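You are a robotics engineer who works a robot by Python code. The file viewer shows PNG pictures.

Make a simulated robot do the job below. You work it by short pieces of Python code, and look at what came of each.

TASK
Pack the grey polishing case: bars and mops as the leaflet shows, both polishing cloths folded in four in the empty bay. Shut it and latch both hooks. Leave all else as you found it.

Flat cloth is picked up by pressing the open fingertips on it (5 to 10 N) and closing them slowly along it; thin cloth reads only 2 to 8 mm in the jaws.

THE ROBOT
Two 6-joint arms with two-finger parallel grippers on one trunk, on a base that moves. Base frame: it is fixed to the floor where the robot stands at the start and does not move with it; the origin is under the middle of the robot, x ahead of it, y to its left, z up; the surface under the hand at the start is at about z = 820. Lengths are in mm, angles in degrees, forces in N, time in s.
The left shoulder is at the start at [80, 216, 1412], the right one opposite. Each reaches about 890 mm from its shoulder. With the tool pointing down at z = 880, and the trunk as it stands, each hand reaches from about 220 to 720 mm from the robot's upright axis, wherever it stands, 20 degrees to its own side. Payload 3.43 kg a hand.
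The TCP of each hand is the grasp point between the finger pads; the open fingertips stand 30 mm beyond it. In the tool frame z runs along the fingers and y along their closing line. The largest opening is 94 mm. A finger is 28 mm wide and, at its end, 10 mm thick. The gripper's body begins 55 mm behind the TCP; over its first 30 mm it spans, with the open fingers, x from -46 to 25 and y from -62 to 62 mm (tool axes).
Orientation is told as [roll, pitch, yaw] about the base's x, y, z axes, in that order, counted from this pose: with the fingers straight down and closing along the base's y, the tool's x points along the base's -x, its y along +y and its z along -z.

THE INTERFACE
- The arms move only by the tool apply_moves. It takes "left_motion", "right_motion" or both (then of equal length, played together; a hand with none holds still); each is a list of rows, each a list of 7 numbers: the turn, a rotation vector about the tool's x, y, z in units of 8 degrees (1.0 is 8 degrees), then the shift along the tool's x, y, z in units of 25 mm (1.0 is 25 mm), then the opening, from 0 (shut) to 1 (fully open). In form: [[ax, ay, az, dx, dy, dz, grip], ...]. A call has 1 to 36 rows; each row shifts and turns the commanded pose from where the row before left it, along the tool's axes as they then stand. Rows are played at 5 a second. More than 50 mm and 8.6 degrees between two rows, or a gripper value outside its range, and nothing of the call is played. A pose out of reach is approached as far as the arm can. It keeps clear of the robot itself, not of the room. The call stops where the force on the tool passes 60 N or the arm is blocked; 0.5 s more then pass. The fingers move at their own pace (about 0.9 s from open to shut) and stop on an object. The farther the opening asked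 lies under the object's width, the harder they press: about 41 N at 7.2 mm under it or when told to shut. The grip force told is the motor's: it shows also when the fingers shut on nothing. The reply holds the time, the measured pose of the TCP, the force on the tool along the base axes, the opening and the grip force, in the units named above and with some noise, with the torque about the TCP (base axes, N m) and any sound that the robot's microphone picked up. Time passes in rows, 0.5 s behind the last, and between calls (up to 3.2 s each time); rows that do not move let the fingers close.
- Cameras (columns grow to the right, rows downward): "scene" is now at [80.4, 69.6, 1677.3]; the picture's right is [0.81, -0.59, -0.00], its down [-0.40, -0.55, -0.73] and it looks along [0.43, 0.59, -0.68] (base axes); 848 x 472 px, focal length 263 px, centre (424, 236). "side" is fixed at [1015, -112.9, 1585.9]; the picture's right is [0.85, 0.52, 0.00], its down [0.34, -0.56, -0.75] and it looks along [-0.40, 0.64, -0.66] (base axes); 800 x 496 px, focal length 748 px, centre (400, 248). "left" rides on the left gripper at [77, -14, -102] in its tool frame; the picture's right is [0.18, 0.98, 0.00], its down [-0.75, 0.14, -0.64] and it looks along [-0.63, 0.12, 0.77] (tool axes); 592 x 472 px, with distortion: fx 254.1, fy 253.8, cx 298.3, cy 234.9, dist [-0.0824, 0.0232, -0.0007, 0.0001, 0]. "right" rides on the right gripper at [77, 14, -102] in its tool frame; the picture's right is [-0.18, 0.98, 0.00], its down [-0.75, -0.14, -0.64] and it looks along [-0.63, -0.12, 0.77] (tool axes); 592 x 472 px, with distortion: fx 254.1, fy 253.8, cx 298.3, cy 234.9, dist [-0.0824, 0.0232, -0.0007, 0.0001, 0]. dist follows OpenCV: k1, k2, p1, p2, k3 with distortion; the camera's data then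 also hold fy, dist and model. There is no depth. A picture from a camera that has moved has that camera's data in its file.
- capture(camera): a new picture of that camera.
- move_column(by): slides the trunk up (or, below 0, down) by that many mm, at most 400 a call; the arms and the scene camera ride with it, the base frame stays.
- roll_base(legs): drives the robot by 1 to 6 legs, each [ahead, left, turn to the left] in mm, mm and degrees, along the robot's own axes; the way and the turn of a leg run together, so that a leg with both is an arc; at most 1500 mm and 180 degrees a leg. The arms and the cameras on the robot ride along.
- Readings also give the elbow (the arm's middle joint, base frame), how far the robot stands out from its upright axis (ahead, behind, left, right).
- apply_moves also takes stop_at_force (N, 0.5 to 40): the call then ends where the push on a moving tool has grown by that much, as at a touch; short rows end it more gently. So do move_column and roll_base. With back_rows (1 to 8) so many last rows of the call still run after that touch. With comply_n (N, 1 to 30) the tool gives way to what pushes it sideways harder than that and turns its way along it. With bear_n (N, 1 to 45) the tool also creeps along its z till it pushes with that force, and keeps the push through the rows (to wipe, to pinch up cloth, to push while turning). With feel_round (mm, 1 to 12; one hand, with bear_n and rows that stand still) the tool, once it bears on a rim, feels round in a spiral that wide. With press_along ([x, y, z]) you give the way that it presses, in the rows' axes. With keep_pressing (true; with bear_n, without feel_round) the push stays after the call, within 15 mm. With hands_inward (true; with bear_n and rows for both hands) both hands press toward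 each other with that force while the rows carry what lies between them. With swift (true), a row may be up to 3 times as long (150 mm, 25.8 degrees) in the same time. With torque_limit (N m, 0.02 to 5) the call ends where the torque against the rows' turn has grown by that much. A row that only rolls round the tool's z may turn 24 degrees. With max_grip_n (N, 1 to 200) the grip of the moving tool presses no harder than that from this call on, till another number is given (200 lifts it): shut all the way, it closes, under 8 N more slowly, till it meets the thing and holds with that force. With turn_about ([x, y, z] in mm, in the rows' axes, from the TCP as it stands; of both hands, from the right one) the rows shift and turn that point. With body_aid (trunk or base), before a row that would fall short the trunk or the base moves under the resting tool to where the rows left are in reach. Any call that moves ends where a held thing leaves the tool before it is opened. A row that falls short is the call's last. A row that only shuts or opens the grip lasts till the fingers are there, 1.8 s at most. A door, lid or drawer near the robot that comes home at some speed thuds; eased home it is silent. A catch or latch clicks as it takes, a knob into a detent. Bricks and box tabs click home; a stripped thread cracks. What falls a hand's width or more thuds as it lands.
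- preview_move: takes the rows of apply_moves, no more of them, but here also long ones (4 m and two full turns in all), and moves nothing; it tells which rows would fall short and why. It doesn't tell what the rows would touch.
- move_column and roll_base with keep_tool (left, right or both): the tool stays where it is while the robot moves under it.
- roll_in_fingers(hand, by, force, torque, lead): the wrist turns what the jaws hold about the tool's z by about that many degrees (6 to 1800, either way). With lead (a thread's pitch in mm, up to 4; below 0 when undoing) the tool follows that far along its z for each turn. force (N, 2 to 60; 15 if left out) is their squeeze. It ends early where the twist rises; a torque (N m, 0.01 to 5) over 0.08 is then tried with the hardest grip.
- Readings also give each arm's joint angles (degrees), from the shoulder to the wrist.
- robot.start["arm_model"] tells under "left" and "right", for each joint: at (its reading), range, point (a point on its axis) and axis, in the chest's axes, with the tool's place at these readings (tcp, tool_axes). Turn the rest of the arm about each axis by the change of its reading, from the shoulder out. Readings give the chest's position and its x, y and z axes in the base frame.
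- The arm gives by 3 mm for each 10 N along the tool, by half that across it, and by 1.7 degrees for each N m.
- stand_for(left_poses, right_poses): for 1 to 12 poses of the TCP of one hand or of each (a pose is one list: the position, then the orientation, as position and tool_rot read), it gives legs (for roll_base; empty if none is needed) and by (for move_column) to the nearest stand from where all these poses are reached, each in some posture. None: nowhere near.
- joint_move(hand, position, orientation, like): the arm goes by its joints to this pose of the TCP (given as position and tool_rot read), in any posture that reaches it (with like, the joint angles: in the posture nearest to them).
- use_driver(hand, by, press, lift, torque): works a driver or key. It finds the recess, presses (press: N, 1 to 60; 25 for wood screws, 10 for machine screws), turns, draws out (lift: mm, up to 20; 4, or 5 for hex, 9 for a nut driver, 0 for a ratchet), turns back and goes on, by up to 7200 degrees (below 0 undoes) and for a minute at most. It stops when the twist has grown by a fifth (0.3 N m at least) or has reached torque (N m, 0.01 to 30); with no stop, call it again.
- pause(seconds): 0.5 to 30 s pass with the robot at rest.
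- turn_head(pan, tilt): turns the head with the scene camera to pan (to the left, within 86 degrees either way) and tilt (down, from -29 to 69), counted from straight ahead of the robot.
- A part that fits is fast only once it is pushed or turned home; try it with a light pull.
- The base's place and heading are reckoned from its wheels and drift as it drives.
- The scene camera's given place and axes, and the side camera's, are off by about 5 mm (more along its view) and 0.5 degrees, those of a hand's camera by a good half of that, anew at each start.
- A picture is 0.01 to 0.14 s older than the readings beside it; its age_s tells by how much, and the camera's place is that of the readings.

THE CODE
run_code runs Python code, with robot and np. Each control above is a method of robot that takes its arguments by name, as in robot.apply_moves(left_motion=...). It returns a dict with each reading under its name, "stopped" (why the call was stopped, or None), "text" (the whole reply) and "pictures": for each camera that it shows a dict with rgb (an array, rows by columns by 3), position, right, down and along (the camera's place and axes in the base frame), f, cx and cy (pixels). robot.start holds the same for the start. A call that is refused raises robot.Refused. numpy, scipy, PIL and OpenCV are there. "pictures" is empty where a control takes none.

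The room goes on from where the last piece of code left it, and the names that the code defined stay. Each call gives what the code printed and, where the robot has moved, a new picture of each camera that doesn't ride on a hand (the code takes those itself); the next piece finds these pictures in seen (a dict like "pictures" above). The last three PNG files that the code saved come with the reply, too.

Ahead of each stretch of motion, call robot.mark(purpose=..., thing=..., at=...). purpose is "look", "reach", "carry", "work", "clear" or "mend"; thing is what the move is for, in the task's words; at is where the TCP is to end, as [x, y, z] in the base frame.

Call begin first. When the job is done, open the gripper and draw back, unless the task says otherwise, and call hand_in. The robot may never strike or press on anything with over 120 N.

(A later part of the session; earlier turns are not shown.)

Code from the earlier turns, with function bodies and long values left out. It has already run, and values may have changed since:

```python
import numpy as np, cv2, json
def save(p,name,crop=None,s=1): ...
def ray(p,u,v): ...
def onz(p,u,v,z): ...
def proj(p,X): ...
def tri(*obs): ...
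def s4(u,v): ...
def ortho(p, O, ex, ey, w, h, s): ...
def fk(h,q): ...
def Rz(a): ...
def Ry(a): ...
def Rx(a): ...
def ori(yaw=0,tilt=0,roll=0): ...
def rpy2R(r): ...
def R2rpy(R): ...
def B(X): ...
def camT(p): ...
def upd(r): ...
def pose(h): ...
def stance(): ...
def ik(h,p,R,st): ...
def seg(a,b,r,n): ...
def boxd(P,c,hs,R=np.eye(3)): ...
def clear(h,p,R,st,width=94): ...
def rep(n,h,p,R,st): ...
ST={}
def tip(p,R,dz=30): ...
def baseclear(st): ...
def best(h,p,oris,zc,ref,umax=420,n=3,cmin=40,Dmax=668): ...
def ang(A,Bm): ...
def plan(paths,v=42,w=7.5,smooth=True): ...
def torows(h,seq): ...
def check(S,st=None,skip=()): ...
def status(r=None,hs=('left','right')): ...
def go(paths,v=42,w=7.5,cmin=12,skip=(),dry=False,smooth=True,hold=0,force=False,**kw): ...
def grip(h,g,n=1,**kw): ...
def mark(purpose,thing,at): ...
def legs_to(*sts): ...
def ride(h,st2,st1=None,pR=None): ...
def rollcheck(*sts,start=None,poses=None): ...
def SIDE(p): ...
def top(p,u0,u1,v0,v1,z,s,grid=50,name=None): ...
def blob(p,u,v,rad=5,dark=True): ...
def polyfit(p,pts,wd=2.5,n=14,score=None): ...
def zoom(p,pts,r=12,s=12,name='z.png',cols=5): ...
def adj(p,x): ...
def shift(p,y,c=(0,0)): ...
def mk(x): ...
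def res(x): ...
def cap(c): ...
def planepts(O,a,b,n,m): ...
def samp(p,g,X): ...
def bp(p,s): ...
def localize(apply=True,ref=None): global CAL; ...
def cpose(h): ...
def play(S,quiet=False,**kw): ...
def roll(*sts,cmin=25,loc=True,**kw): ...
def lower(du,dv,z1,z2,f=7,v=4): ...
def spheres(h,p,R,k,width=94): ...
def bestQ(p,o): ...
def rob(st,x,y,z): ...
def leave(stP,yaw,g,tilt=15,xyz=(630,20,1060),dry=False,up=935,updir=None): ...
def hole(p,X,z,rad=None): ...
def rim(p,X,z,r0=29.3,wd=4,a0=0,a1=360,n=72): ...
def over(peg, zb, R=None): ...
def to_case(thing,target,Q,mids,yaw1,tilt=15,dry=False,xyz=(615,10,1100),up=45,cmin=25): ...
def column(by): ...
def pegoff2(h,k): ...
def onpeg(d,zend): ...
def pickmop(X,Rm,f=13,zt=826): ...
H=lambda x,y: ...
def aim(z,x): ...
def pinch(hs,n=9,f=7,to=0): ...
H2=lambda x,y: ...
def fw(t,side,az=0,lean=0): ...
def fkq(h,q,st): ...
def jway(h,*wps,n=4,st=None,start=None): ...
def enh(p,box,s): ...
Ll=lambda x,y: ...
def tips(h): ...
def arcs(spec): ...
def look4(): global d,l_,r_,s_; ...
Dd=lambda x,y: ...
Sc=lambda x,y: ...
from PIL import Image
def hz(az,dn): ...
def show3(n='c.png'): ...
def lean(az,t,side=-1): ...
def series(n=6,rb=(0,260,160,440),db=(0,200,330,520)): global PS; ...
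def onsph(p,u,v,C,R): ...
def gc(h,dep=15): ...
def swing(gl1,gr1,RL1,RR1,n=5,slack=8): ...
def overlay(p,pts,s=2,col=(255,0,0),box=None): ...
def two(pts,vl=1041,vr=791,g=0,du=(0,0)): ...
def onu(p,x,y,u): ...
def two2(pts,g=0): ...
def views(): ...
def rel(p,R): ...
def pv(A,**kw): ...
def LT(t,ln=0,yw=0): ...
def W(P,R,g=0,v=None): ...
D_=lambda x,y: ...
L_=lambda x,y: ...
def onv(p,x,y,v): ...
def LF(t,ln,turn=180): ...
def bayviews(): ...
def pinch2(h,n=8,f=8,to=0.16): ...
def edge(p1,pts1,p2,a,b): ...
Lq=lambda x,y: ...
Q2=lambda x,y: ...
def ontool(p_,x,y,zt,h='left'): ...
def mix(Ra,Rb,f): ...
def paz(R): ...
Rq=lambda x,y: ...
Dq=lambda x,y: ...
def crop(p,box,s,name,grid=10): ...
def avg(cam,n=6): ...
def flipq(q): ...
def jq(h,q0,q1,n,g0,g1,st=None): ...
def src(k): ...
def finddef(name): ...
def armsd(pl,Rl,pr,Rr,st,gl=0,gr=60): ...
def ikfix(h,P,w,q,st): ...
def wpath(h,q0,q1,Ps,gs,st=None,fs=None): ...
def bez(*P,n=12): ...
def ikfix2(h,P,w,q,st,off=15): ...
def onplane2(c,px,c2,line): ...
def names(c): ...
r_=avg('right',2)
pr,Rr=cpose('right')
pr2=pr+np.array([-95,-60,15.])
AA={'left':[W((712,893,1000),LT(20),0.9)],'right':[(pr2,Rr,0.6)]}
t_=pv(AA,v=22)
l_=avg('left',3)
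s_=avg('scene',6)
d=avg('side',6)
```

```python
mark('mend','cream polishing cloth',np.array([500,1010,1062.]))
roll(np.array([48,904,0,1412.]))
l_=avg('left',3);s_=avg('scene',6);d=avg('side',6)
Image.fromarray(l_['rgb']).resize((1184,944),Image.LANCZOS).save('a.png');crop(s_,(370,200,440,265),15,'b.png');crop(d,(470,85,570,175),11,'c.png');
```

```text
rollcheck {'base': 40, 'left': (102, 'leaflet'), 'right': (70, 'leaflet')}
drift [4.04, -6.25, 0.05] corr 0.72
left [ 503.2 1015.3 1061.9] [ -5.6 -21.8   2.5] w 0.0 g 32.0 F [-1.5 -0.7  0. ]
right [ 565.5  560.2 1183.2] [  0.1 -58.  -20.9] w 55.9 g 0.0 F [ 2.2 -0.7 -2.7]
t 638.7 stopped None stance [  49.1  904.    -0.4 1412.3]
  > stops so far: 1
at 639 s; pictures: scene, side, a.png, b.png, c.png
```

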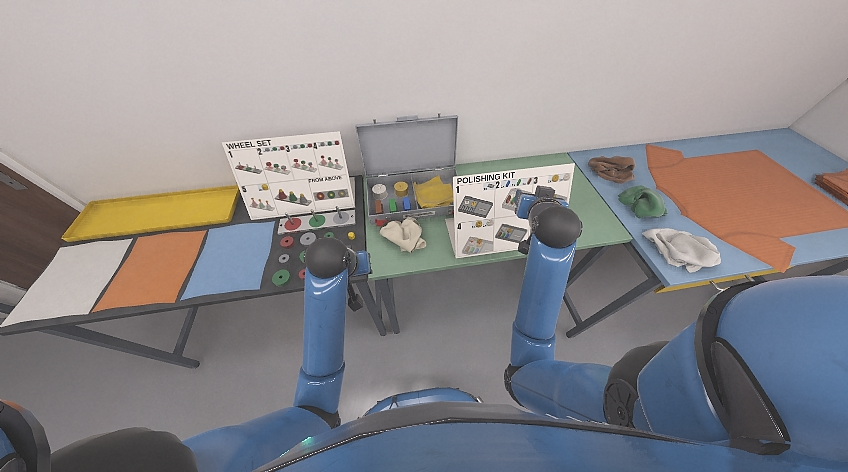

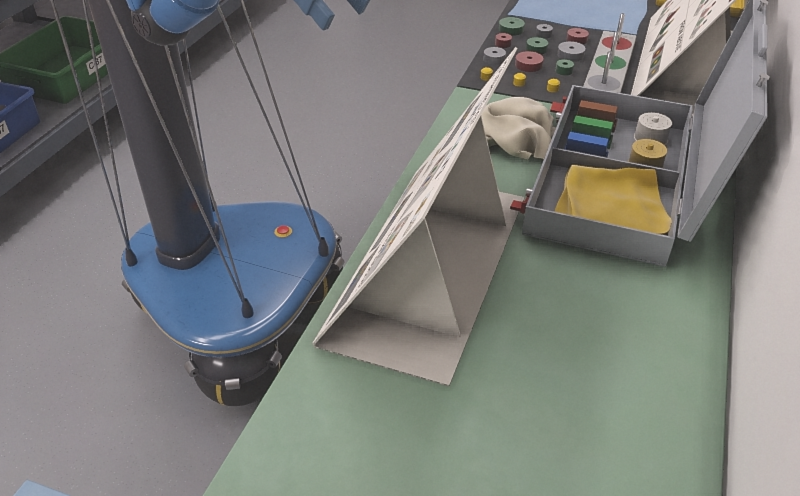

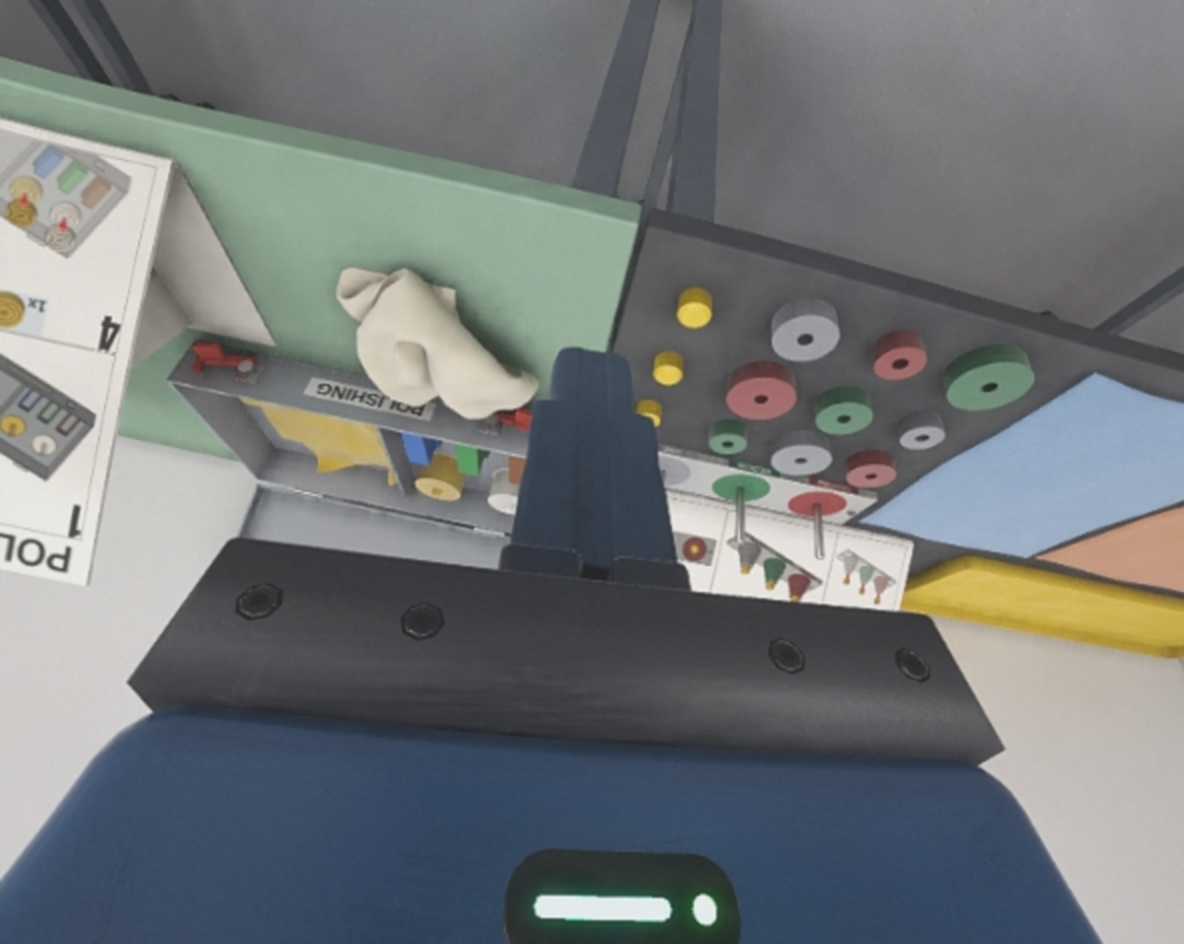

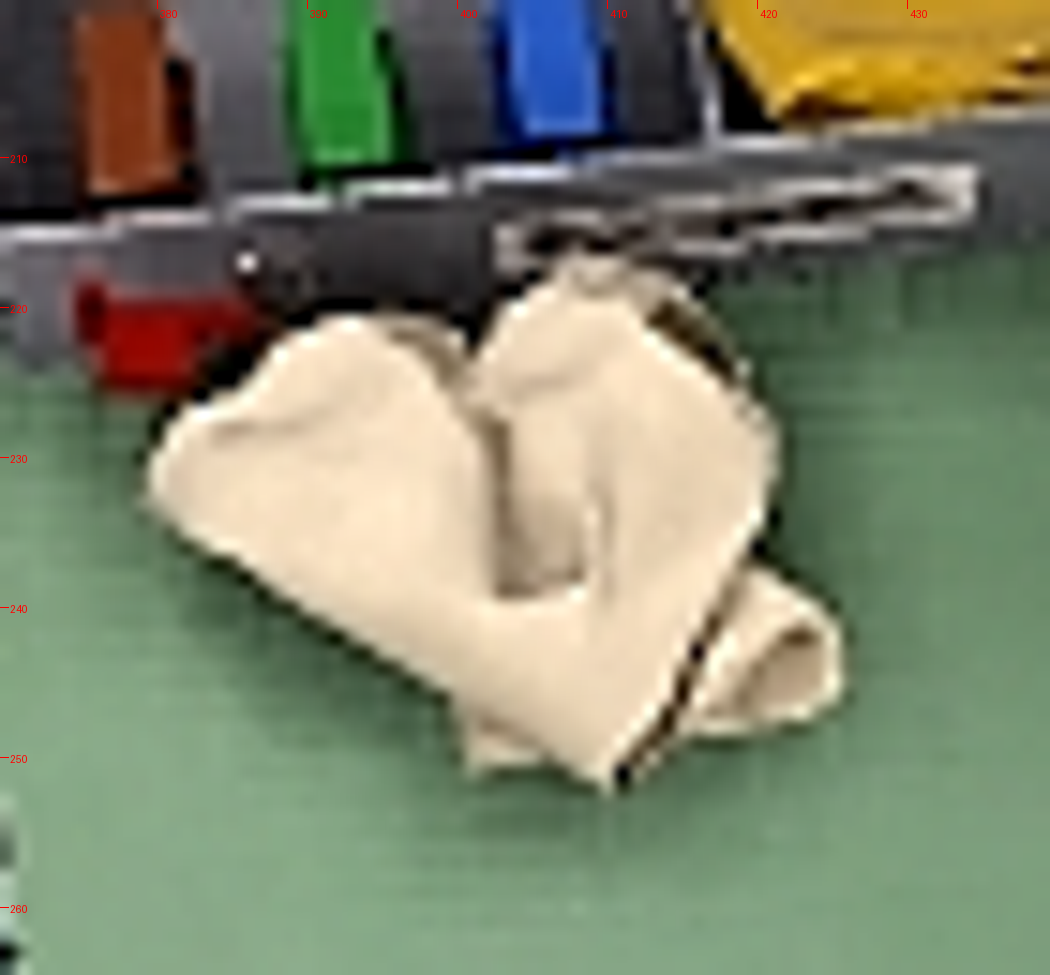

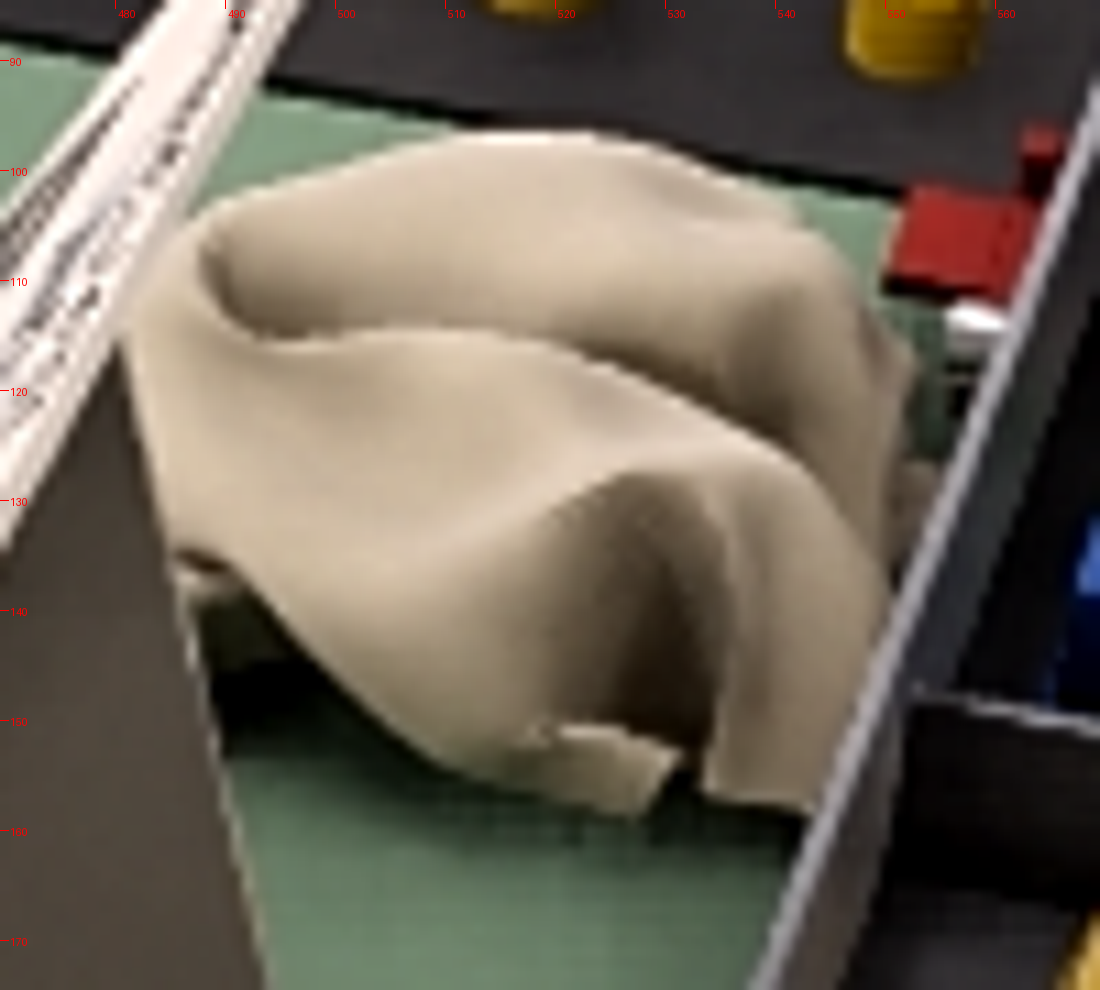

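```python
l_=avg('left',6)
crop(l_,(160,120,280,220),11,'a.png')
for nm,a,b in [('apex',(201.5,134),(410.3,252.3)),('small',(227.5,145),(401,251)),('loop',(170,143),(425.5,244)),('leftend',(268,192),(379.5,232)),('dent',(206,173),(405,239))]:
    print(nm,tri((l_,*a),(s_,*b)))
```

```text
apex (array([656.6, 872.8, 862.2]), [2.3071523876867777, 2.3071523876866786])
small (array([674.2, 905.7, 852.7]), [1.3487028874004046, 1.3487028874005242])
loop (array([691.2, 814.7, 856.3]), [1.048012654153179, 1.0480126541532262])
leftend (array([776.2, 976. , 844.9]), [4.840068065317921, 4.840068065317601])
dent (array([693.7, 886.3, 897.1]), [1.3764393334665277, 1.3764393334667104])
at 639 s; pictures: a.png
```

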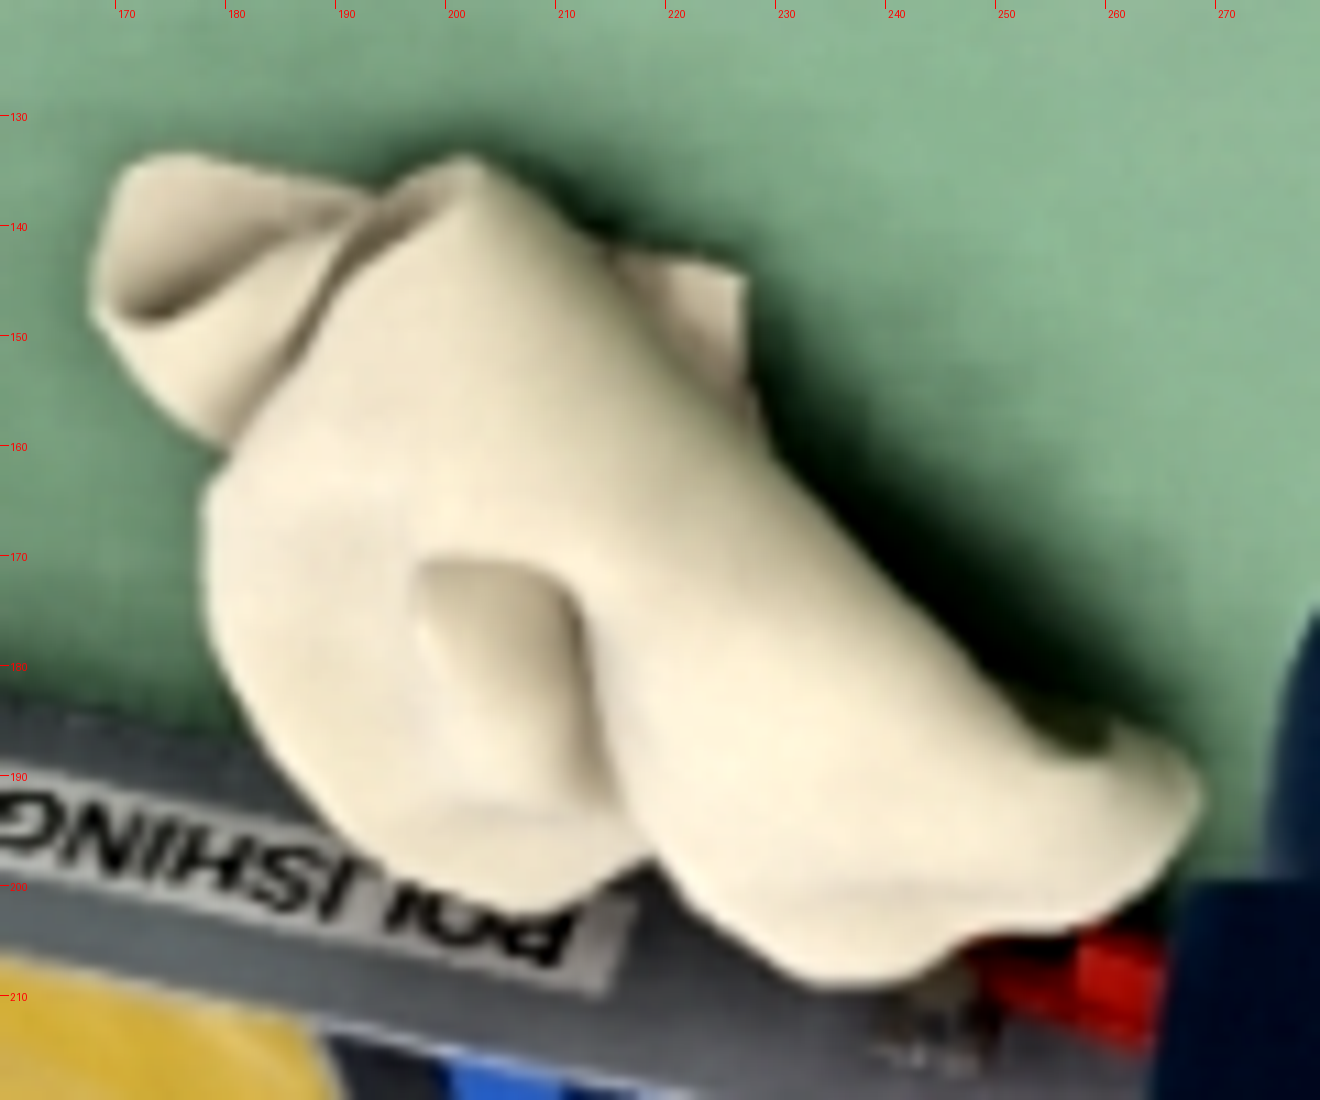

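```python
st=stance()
Rr=fw(72,1,az=15);Pa=np.array([657,868,860.]);Pr=Pa-Rr[:,2]*62
print(Pr,ik('right',tip(Pr,Rr),Rr,st)['q'],ik('right',tip(Pa+Rr[:,2]*25,Rr),Rr,st)['D'])
AA={'right':jway('right',(tip(Pr-Rr[:,2]*50+[0,-15,25],Rr),Rr,0.5),n=6)+[W(Pr,Rr,0.5,18)]}
S_=go(AA,dry=True);print(pv(AA));print([(w_[0]+w_[1][:,2]*30).round().tolist() for w_ in AA['right']])
print(min(armsd(*cpose('left'),w_[0],w_[1],st)[0] for w_ in S_['right']))
```

```text
[600.  852.7 879.2] [-23.  -10.    0.   88.9 -45.9 -10.1 137.8] 606.3116428396818
check {'right': {'rows': 18, 'clear': (95, 'leaflet', 8), 'D': 538, 'bad': []}}
every row is in reach
[[615.0, 585.0, 1131.0], [630.0, 627.0, 1092.0], [633.0, 674.0, 1050.0], [623.0, 725.0, 1007.0], [597.0, 776.0, 963.0], [554.0, 825.0, 920.0], [600.0, 853.0, 879.0]]
127.80970662227278
at 639 s; pictures: scene, side
```

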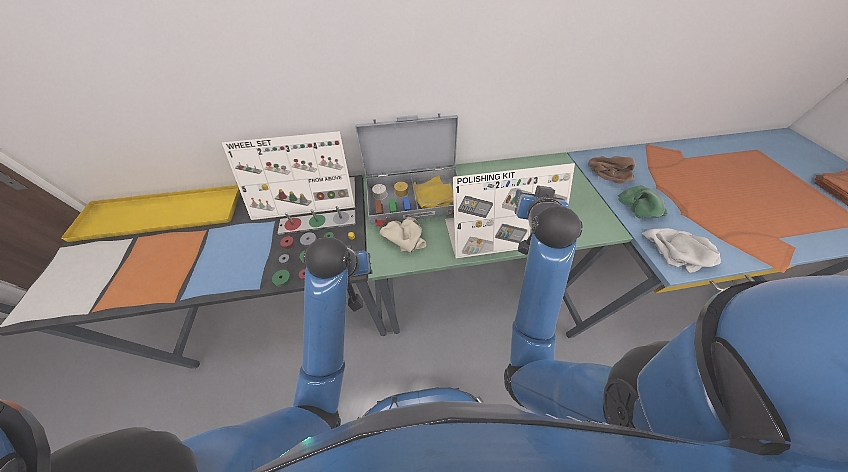

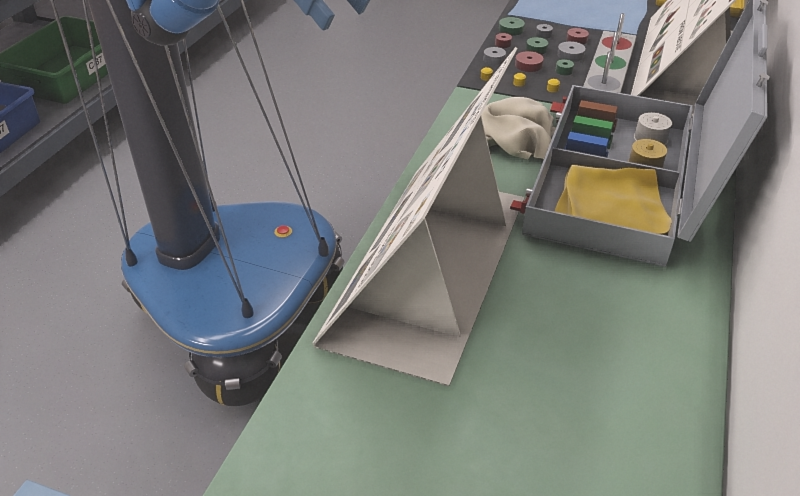

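```python
Rr=fw(69,1,az=29);Pr=Pa-Rr[:,2]*62
print(Pr,ik('right',tip(Pr,Rr),Rr,st)['q'],ik('right',tip(Pa+Rr[:,2]*25,Rr),Rr,st)['q'])
AA={'right':jway('right',(tip(Pr-Rr[:,2]*12+[0,-12,38],Rr),Rr,0.5),n=6)+[W(Pr,Rr,0.5,16)]}
S_=go(AA,dry=True);t_=pv(AA);print(t_);print([(w_[0]+w_[1][:,2]*30).round().tolist() for w_ in AA['right']])
assert 'every row' in t_
mark('mend','cream polishing cloth',tip(Pa,Rr))
go(AA,hold=1)
r_=avg('right',4)
Image.fromarray(r_['rgb']).resize((1184,944),Image.LANCZOS).save('a.png');crop(r_,(200,60,400,260),6,'b.png');
```

```text
[606.4 839.9 882.2] [ -9.4  -8.7   0.   90.4  54.3 -23.1  30.6] [-13.7   5.5   0.   69.1  67.  -15.9  18.1]
check {'right': {'rows': 17, 'clear': (85, 'leaflet', 8), 'D': 532, 'bad': []}}
every row is in reach
[[621.0, 609.0, 1127.0], [638.0, 668.0, 1086.0], [641.0, 723.0, 1047.0], [633.0, 769.0, 1008.0], [618.0, 803.0, 968.0], [597.0, 823.0, 925.0], [606.0, 840.0, 882.0]]
right [580.3 827.1 893.6] [ 69.1  -0.3 -61.1] w 45.9 g 0.0 F [ 0.9 -3.2  2.3]
t 642.8 stopped None stance [  46.8  905.2   -0.4 1412.3]
  > right joints allow a turn about the tool's z of: [140.0, -200.0]
  > stops so far: 1
at 643 s; pictures: scene, side, a.png, b.png
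```

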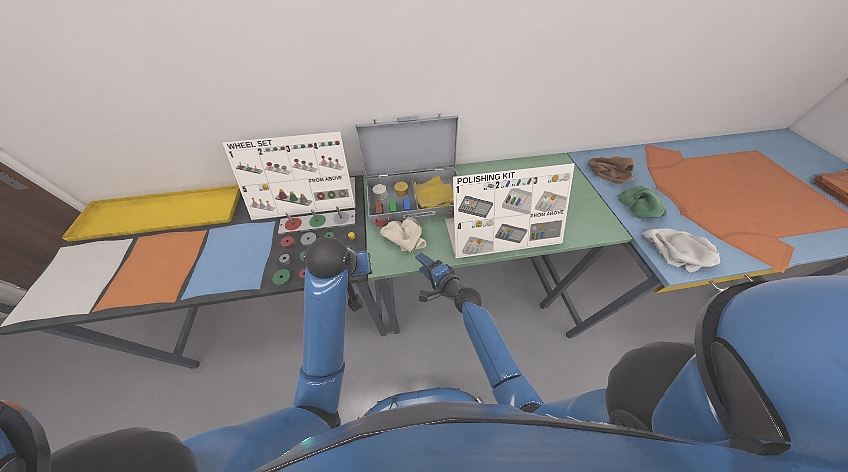

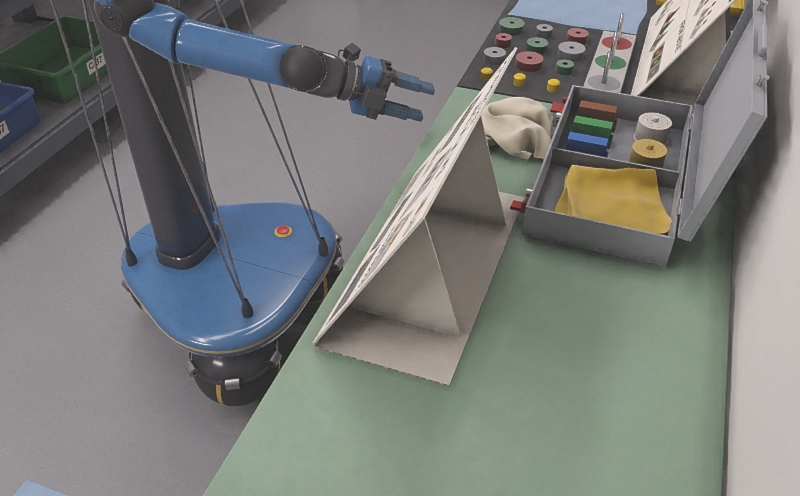

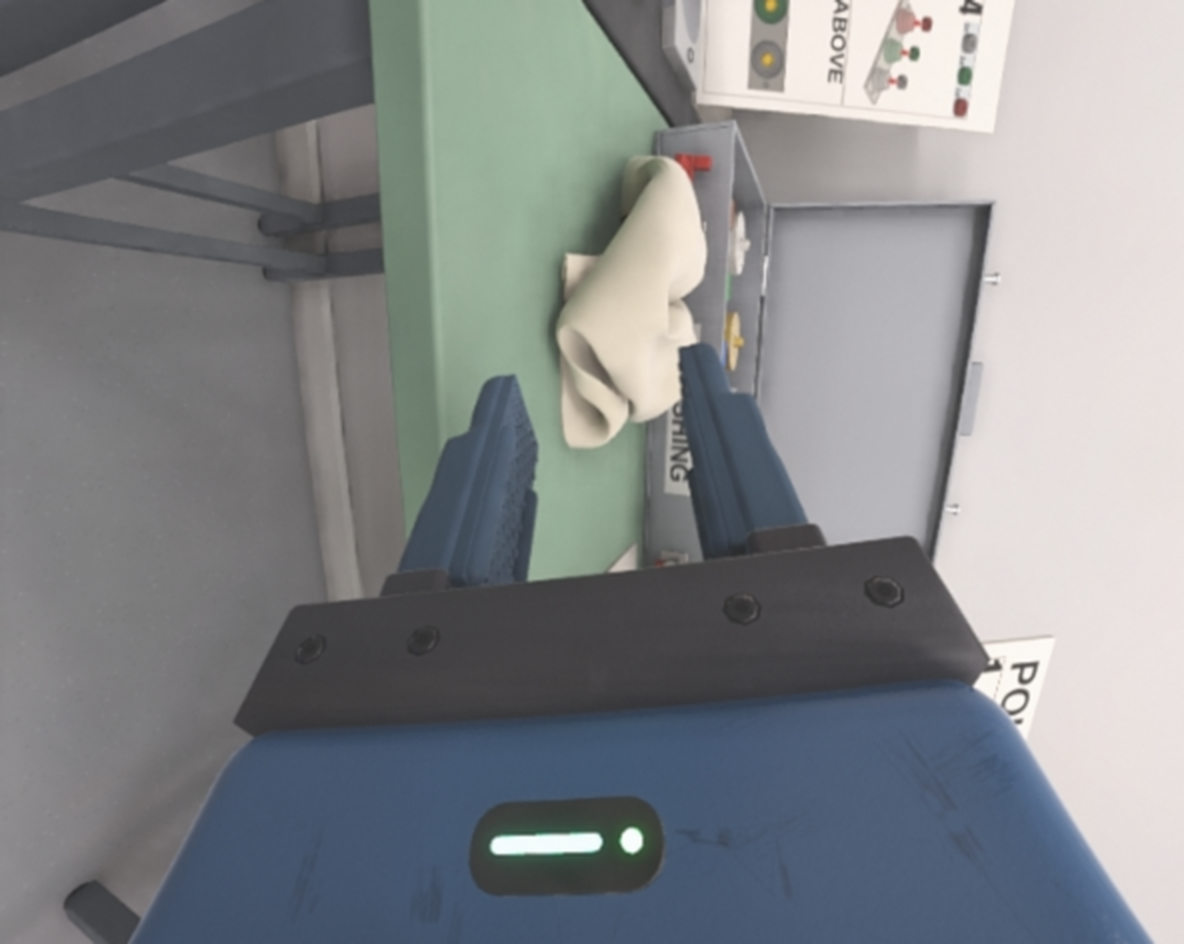

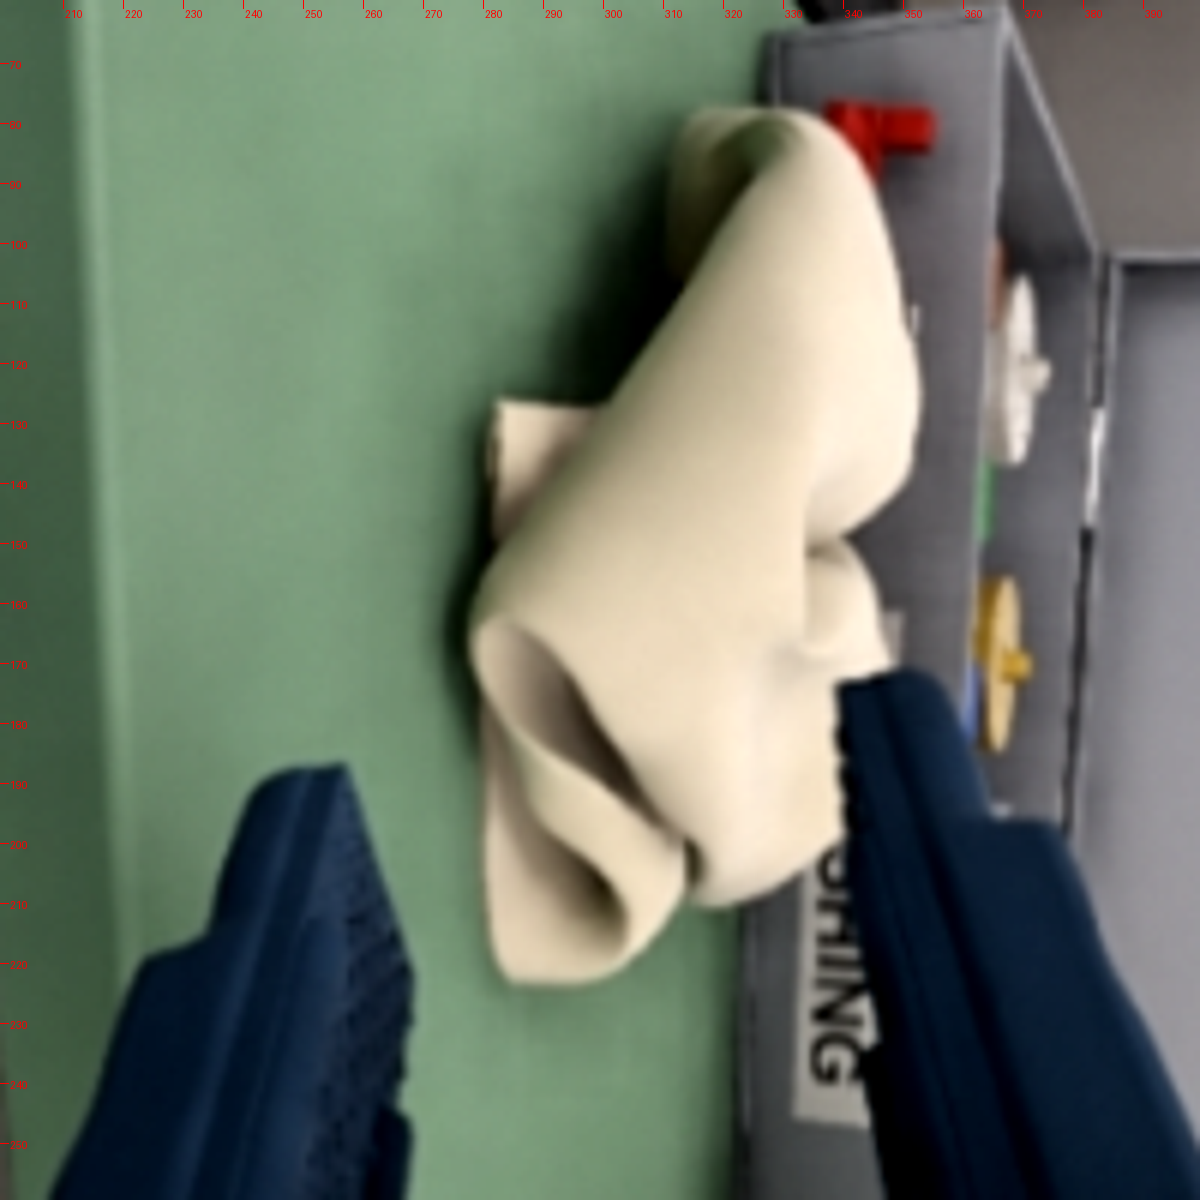

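```python
r_=avg('right',10);l_=avg('left',6)
crop(r_,(265,115,325,230),11,'a.png');crop(r_,(270,118,310,158),26,'b.png')
for nm,a,b in [('apex',(278.5,167),(201.5,134)),('small',(282.5,126.5),(227.5,145)),('loop low',(282,219),(173,133.5)),('loop far',(302,218),(169.5,147)),('upper edge',(314,202),(180,161))]:
    print(nm,tri((r_,*a),(l_,*b)))
```

```text
apex (array([680.7, 858.8, 833.1]), [0.8846268672316394, 0.8846268672317199])
small (array([694.9, 897.4, 829.6]), [0.3527163108867394, 0.35271631088670086])
loop low (array([699.9, 806.5, 826.9]), [0.9051574290281135, 0.9051574290278473])
loop far (array([711.7, 806.5, 845.3]), [1.8834450118192432, 1.8834450118191521])
upper edge (array([733.3, 821.6, 850.8]), [2.1334657087857964, 2.1334657087858737])
at 643 s; pictures: a.png, b.png
```

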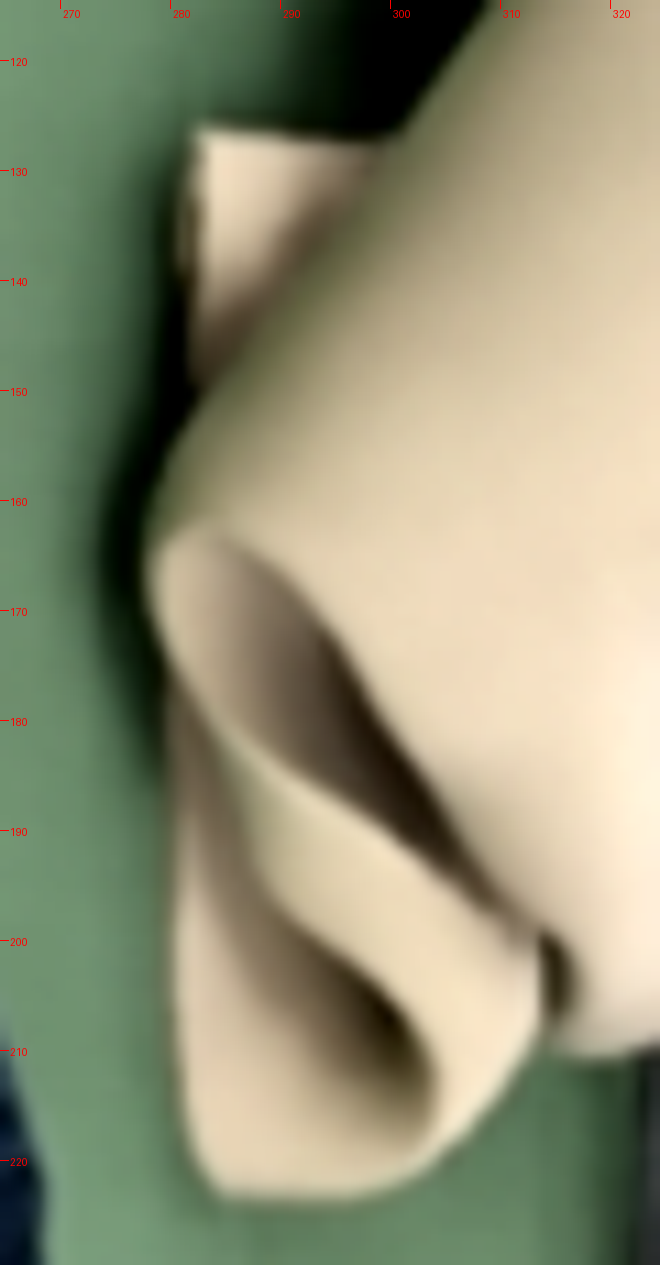

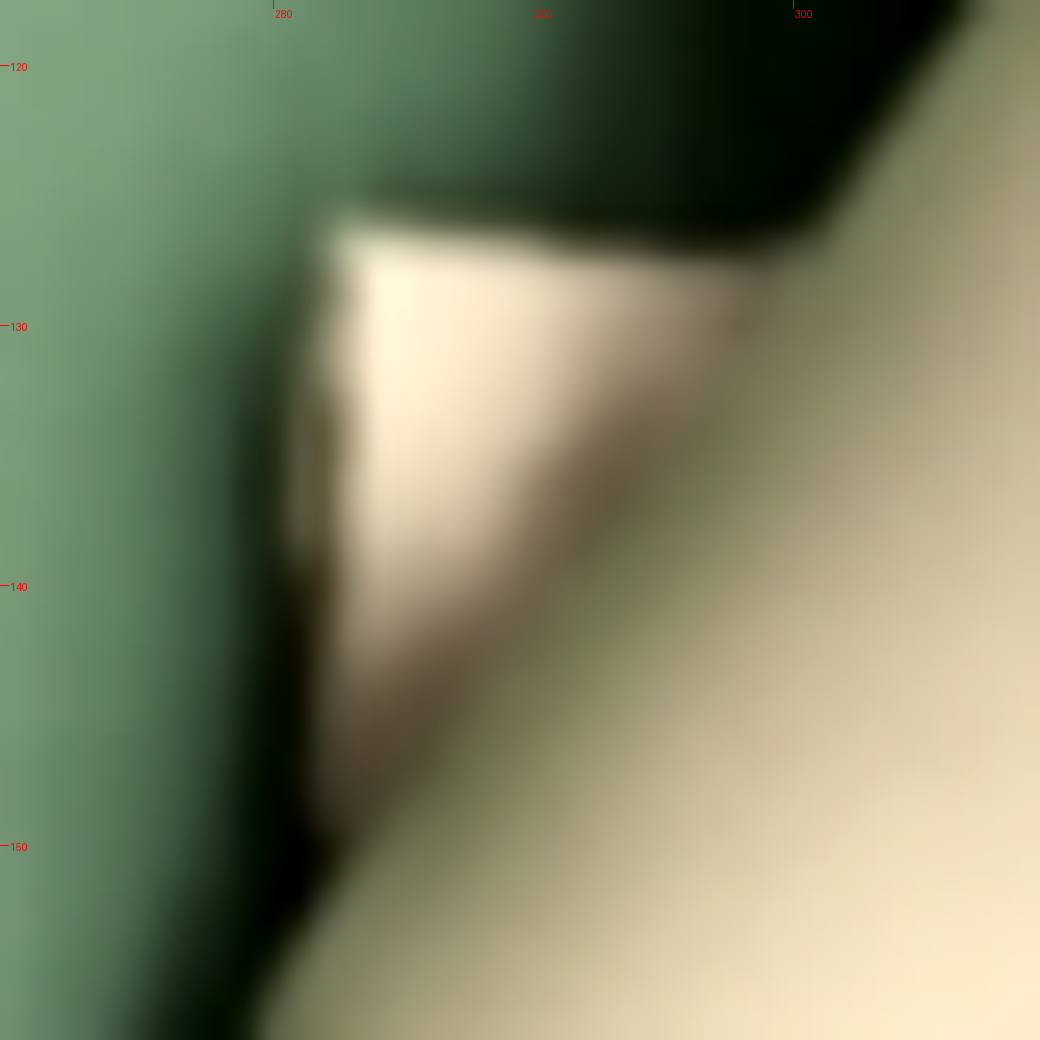

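```python
def match(c1,pts,c2,poly):
    poly=np.array(poly,float);t=np.linspace(0,len(poly)-1,200);Q=np.stack([np.interp(t,range(len(poly)),poly[:,k]) for k in(0,1)],1);out=[]
    for p_ in pts:
        b=min(((sum(tri((c1,*p_),(c2,*q_))[1]),i) for i,q_ in enumerate(Q)));X=tri((c1,*p_),(c2,*Q[b[1]]))[0];out.append(X);print(p_,Q[b[1]].round(1),X.round(),round(b[0],1))
    return np.array(out)
print('top edge');Et=match(r_,[(284,163),(289,166.5),(294,172),(299,181),(304,189),(310,197)],l_,[(202,136),(199,138),(195,140.5),(191,144.5),(188,150),(185,154.5),(180,161),(178,166)])
print('lower edge');El=match(r_,[(279,168),(281,175),(286,182),(292,186.5),(299,190),(306,195),(312,201)],l_,[(202,134),(198,134.5),(193,137.5),(190,142),(187.5,148),(185,152),(181,159)])
print('tube crest',tri((r_,334,160),(l_,205,170)),tri((r_,334,149),(l_,212,174)))
print(ray(r_,296,236)[0],ray(l_,296,236)[0])
```

```text
top edge
(284, 163) [202. 136.] [678. 862. 840.] 1.4
(289, 166.5) [199.8 137.5] [679. 860. 844.] 0.0
(294, 172) [196.1 139.8] [681. 855. 848.] 0.0
(299, 181) [191.7 143.8] [691. 847. 849.] 0.1
(304, 189) [188.4 149.3] [705. 839. 848.] 0.1
(310, 197) [184.5 155.2] [720. 830. 849.] 0.1
lower edge
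(279, 168) [202. 134.] [682. 858. 832.] 0.2
(281, 175) [198.1 134.5] [684. 852. 833.] 0.1
(286, 182) [193.7 137.1] [689. 846. 836.] 0.1
(292, 186.5) [190.8 140.8] [694. 841. 840.] 0.0
(299, 190) [188.4 145.9] [702. 838. 844.] 0.1
(306, 195) [185.4 151.3] [712. 832. 848.] 0.0
(312, 201) [182.2 156.9] [725. 825. 850.] 0.1
tube crest (array([719.9, 869.5, 872.1]), [2.705168536541239, 2.705168536541198]) (array([727.4, 880.2, 870.2]), [1.8371571470757355, 1.8371571470760464])
[465.6 852.1 944.1] [ 392.1 1007.3 1128.6]
at 643 s; pictures: none, as the robot has not moved
```

```python
Rr=fw(70,1,az=28)@Rz(-12);Mo=np.array([688.5,849.5,842.]);fh=np.array([np.cos(np.radians(32)),np.sin(np.radians(32)),0])
def tcp_lf(Pf,R,w=46): return Pf-R@np.array([0,-(w/2+5),30.])
p1=tcp_lf(Mo-fh*14,Rr);p2=tcp_lf(Mo+fh*22,Rr)
for p_ in(p1,p2): print(p_,ik('right',p_,Rr,st)['q'],[ (p_+Rr@np.array([x,-62,z])).round().tolist() for x in(-46,25) for z in(-55,-85)])
AA={'right':[(tcp_lf(Mo-fh*40+[0,0,4],Rr),Rr,0.5,16),(p1,Rr,0.5,10)]}
t_=pv(AA);print(t_);assert 'every row' in t_
go(AA,hold=1)
r_=avg('right',4);l_=avg('left',3);crop(r_,(210,120,350,260),8,'b.png');crop(l_,(140,100,280,220),8,'a.png');
```

```text
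[657.3 838.4 878. ] [ -9.9   4.1   0.   73.2  65.  -19.2   7.7] [[623.0, 755.0, 849.0], [598.0, 742.0, 859.0], [586.0, 814.0, 835.0], [561.0, 801.0, 845.0]]
[687.8 857.5 878. ] [-11.8  10.    0.   65.7  67.6 -16.8   5.5] [[654.0, 774.0, 849.0], [629.0, 761.0, 859.0], [617.0, 833.0, 835.0], [592.0, 820.0, 845.0]]
every row is in reach
right [656.1 839.3 879.3] [ 69.7 -11.4 -57.9] w 45.9 g 0.1 F [ 0.2 -1.6 -0.8]
t 644.8 stopped None stance [  46.9  905.2   -0.4 1412.3]
  > right joints allow a turn about the tool's z of: [160.0, -180.0]
  > stops so far: 1
at 645 s; pictures: scene, side, b.png, a.png
```

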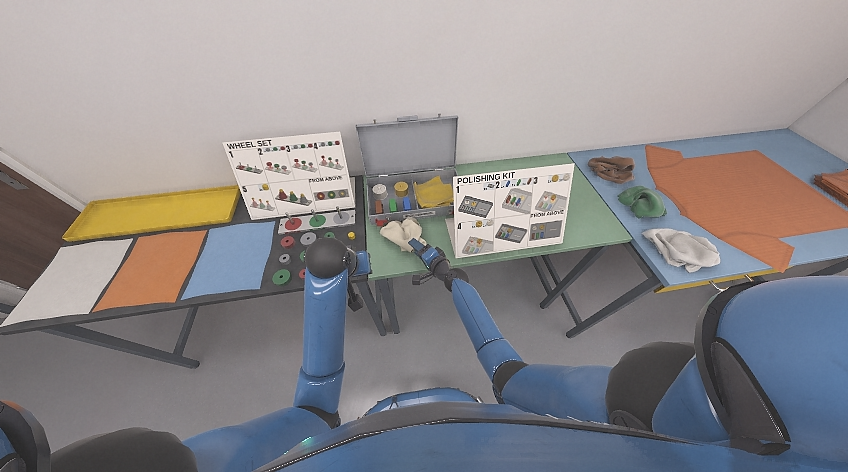

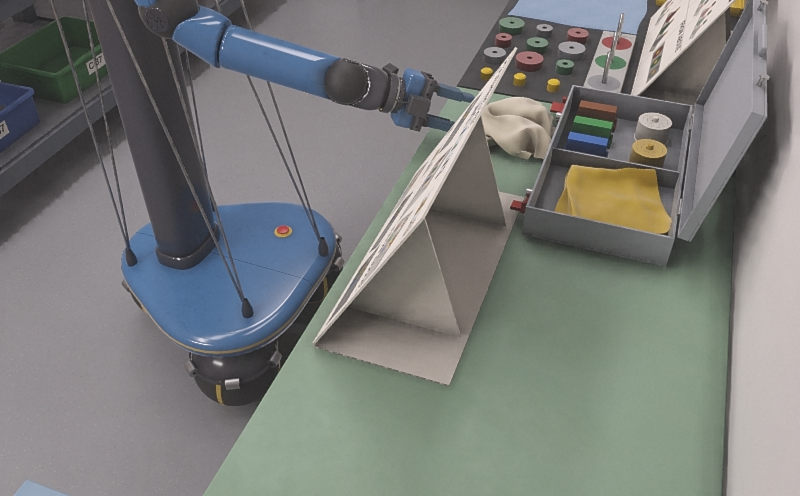

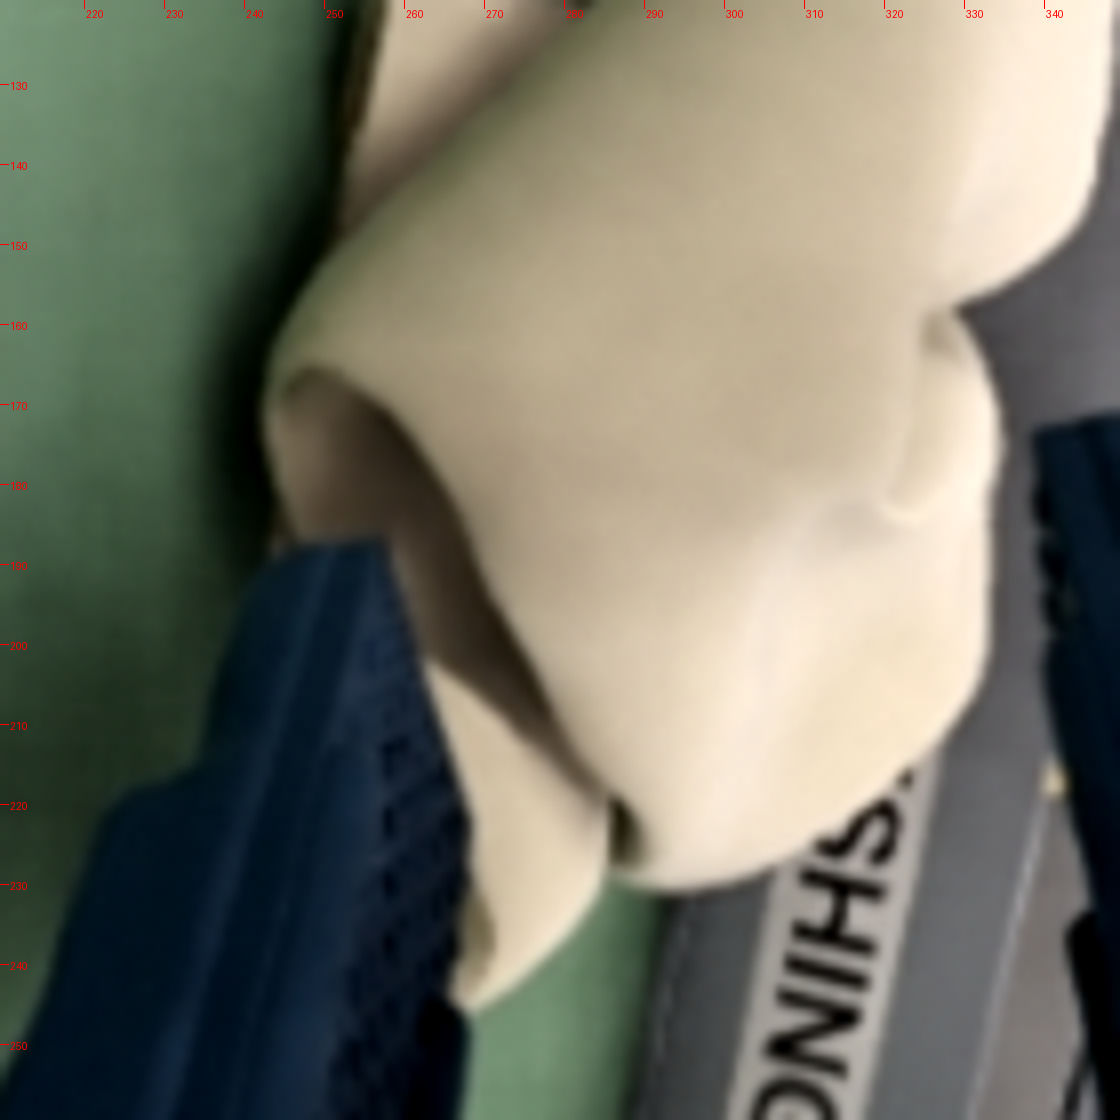

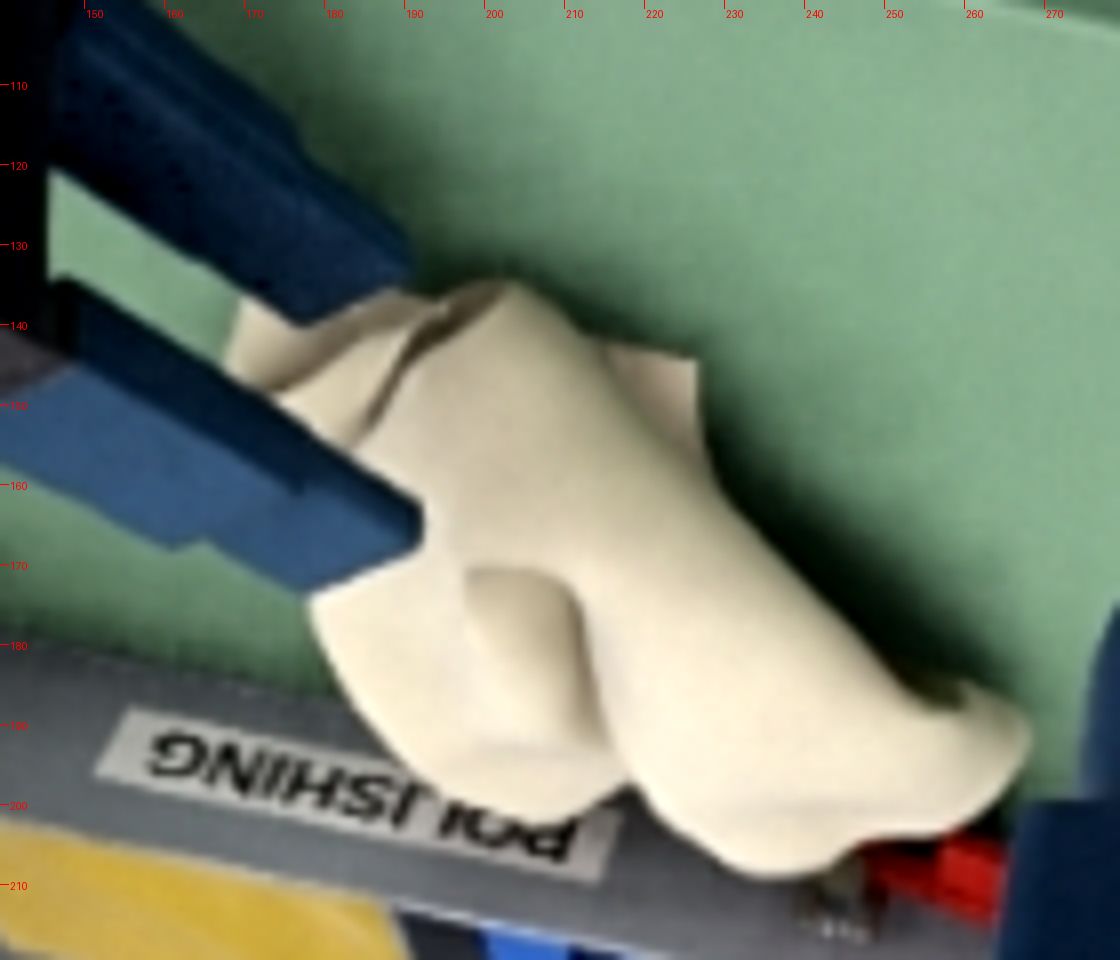

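```python
Et=match(r_,[(249,165),(255,168.5),(261,174.5),(266,184),(271,194),(277,206),(283,217)],l_,[(203,136),(200,137.5),(195,140.5),(191,144.5),(188,150),(185,154.5),(180,161)])
El=match(r_,[(243,171),(244.5,180),(263,202),(272,207.5),(280,215)],l_,[(203,134.5),(199,134.7),(193,137.5),(190,142),(187.5,148),(185,152),(181,159)])
p,R=pose('right');print('top',((Et-p)@R).round().tolist());print('low',((El-p)@R).round().tolist());print(R.T@fh)
print([tri((r_,258,187),(l_,188.5,135.5))[0]-p]@R,[tri((r_,268.5,222),(l_,177.5,140))[0]-p]@R)
```

```text
(249, 165) [203. 136.] [679. 864. 838.] 2.4
(255, 168.5) [202.2 136.4] [677. 863. 842.] 0.1
(261, 174.5) [199.3 137.9] [677. 860. 847.] 0.0
(266, 184) [195.7 140.1] [680. 855. 850.] 0.0
(271, 194) [192.1 143.4] [687. 849. 851.] 0.1
(277, 206) [188.4 149.2] [702. 840. 851.] 0.1
(283, 217) [184.5 155.1] [718. 831. 851.] 0.1
(243, 171) [203.  134.5] [683. 860. 832.] 0.6
(244.5, 180) [199.7 134.7] [684. 855. 833.] 0.0
(263, 202) [190.1 141.8] [692. 842. 844.] 0.1
(272, 207.5) [188.  146.8] [700. 839. 848.] 0.1
(280, 215) [185. 152.] [710. 833. 851.] 0.1
top [[17.0, -25.0, 43.0], [16.0, -22.0, 40.0], [13.0, -18.0, 38.0], [6.0, -17.0, 37.0], [-3.0, -16.0, 40.0], [-18.0, -17.0, 48.0], [-34.0, -16.0, 57.0]]
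low [[12.0, -31.0, 48.0], [7.0, -32.0, 46.0], [-9.0, -24.0, 43.0], [-17.0, -20.0, 47.0], [-28.0, -17.0, 52.0]]
[-0.   0.3  0.9]
[[  9.  -17.5  23.3]] [[-15.4 -19.4  25.2]]
at 645 s; pictures: none, as the robot has not moved
```

```python
p,R=cpose('right')
AA={'right':[(p+R@np.array([0.5,-1.5,18.]),R,0.5,6),(p+R@np.array([0.5,2.5,38.]),R,0.5,6)]}
go(AA,hold=1)
r_=avg('right',3);l_=avg('left',3);crop(r_,(210,120,350,280),7,'b.png');crop(l_,(140,100,280,220),8,'a.png');
```

```text
right [687.3 857.2 868.5] [ 69.6 -11.4 -57.8] w 45.9 g 0.0 F [ 0.3 -2.  -0.3]
t 646.9 stopped None stance [  46.9  905.2   -0.4 1412.3]
  > right joints allow a turn about the tool's z of: [170.0, -170.0]
  > stops so far: 1
at 647 s; pictures: scene, side, b.png, a.png
```

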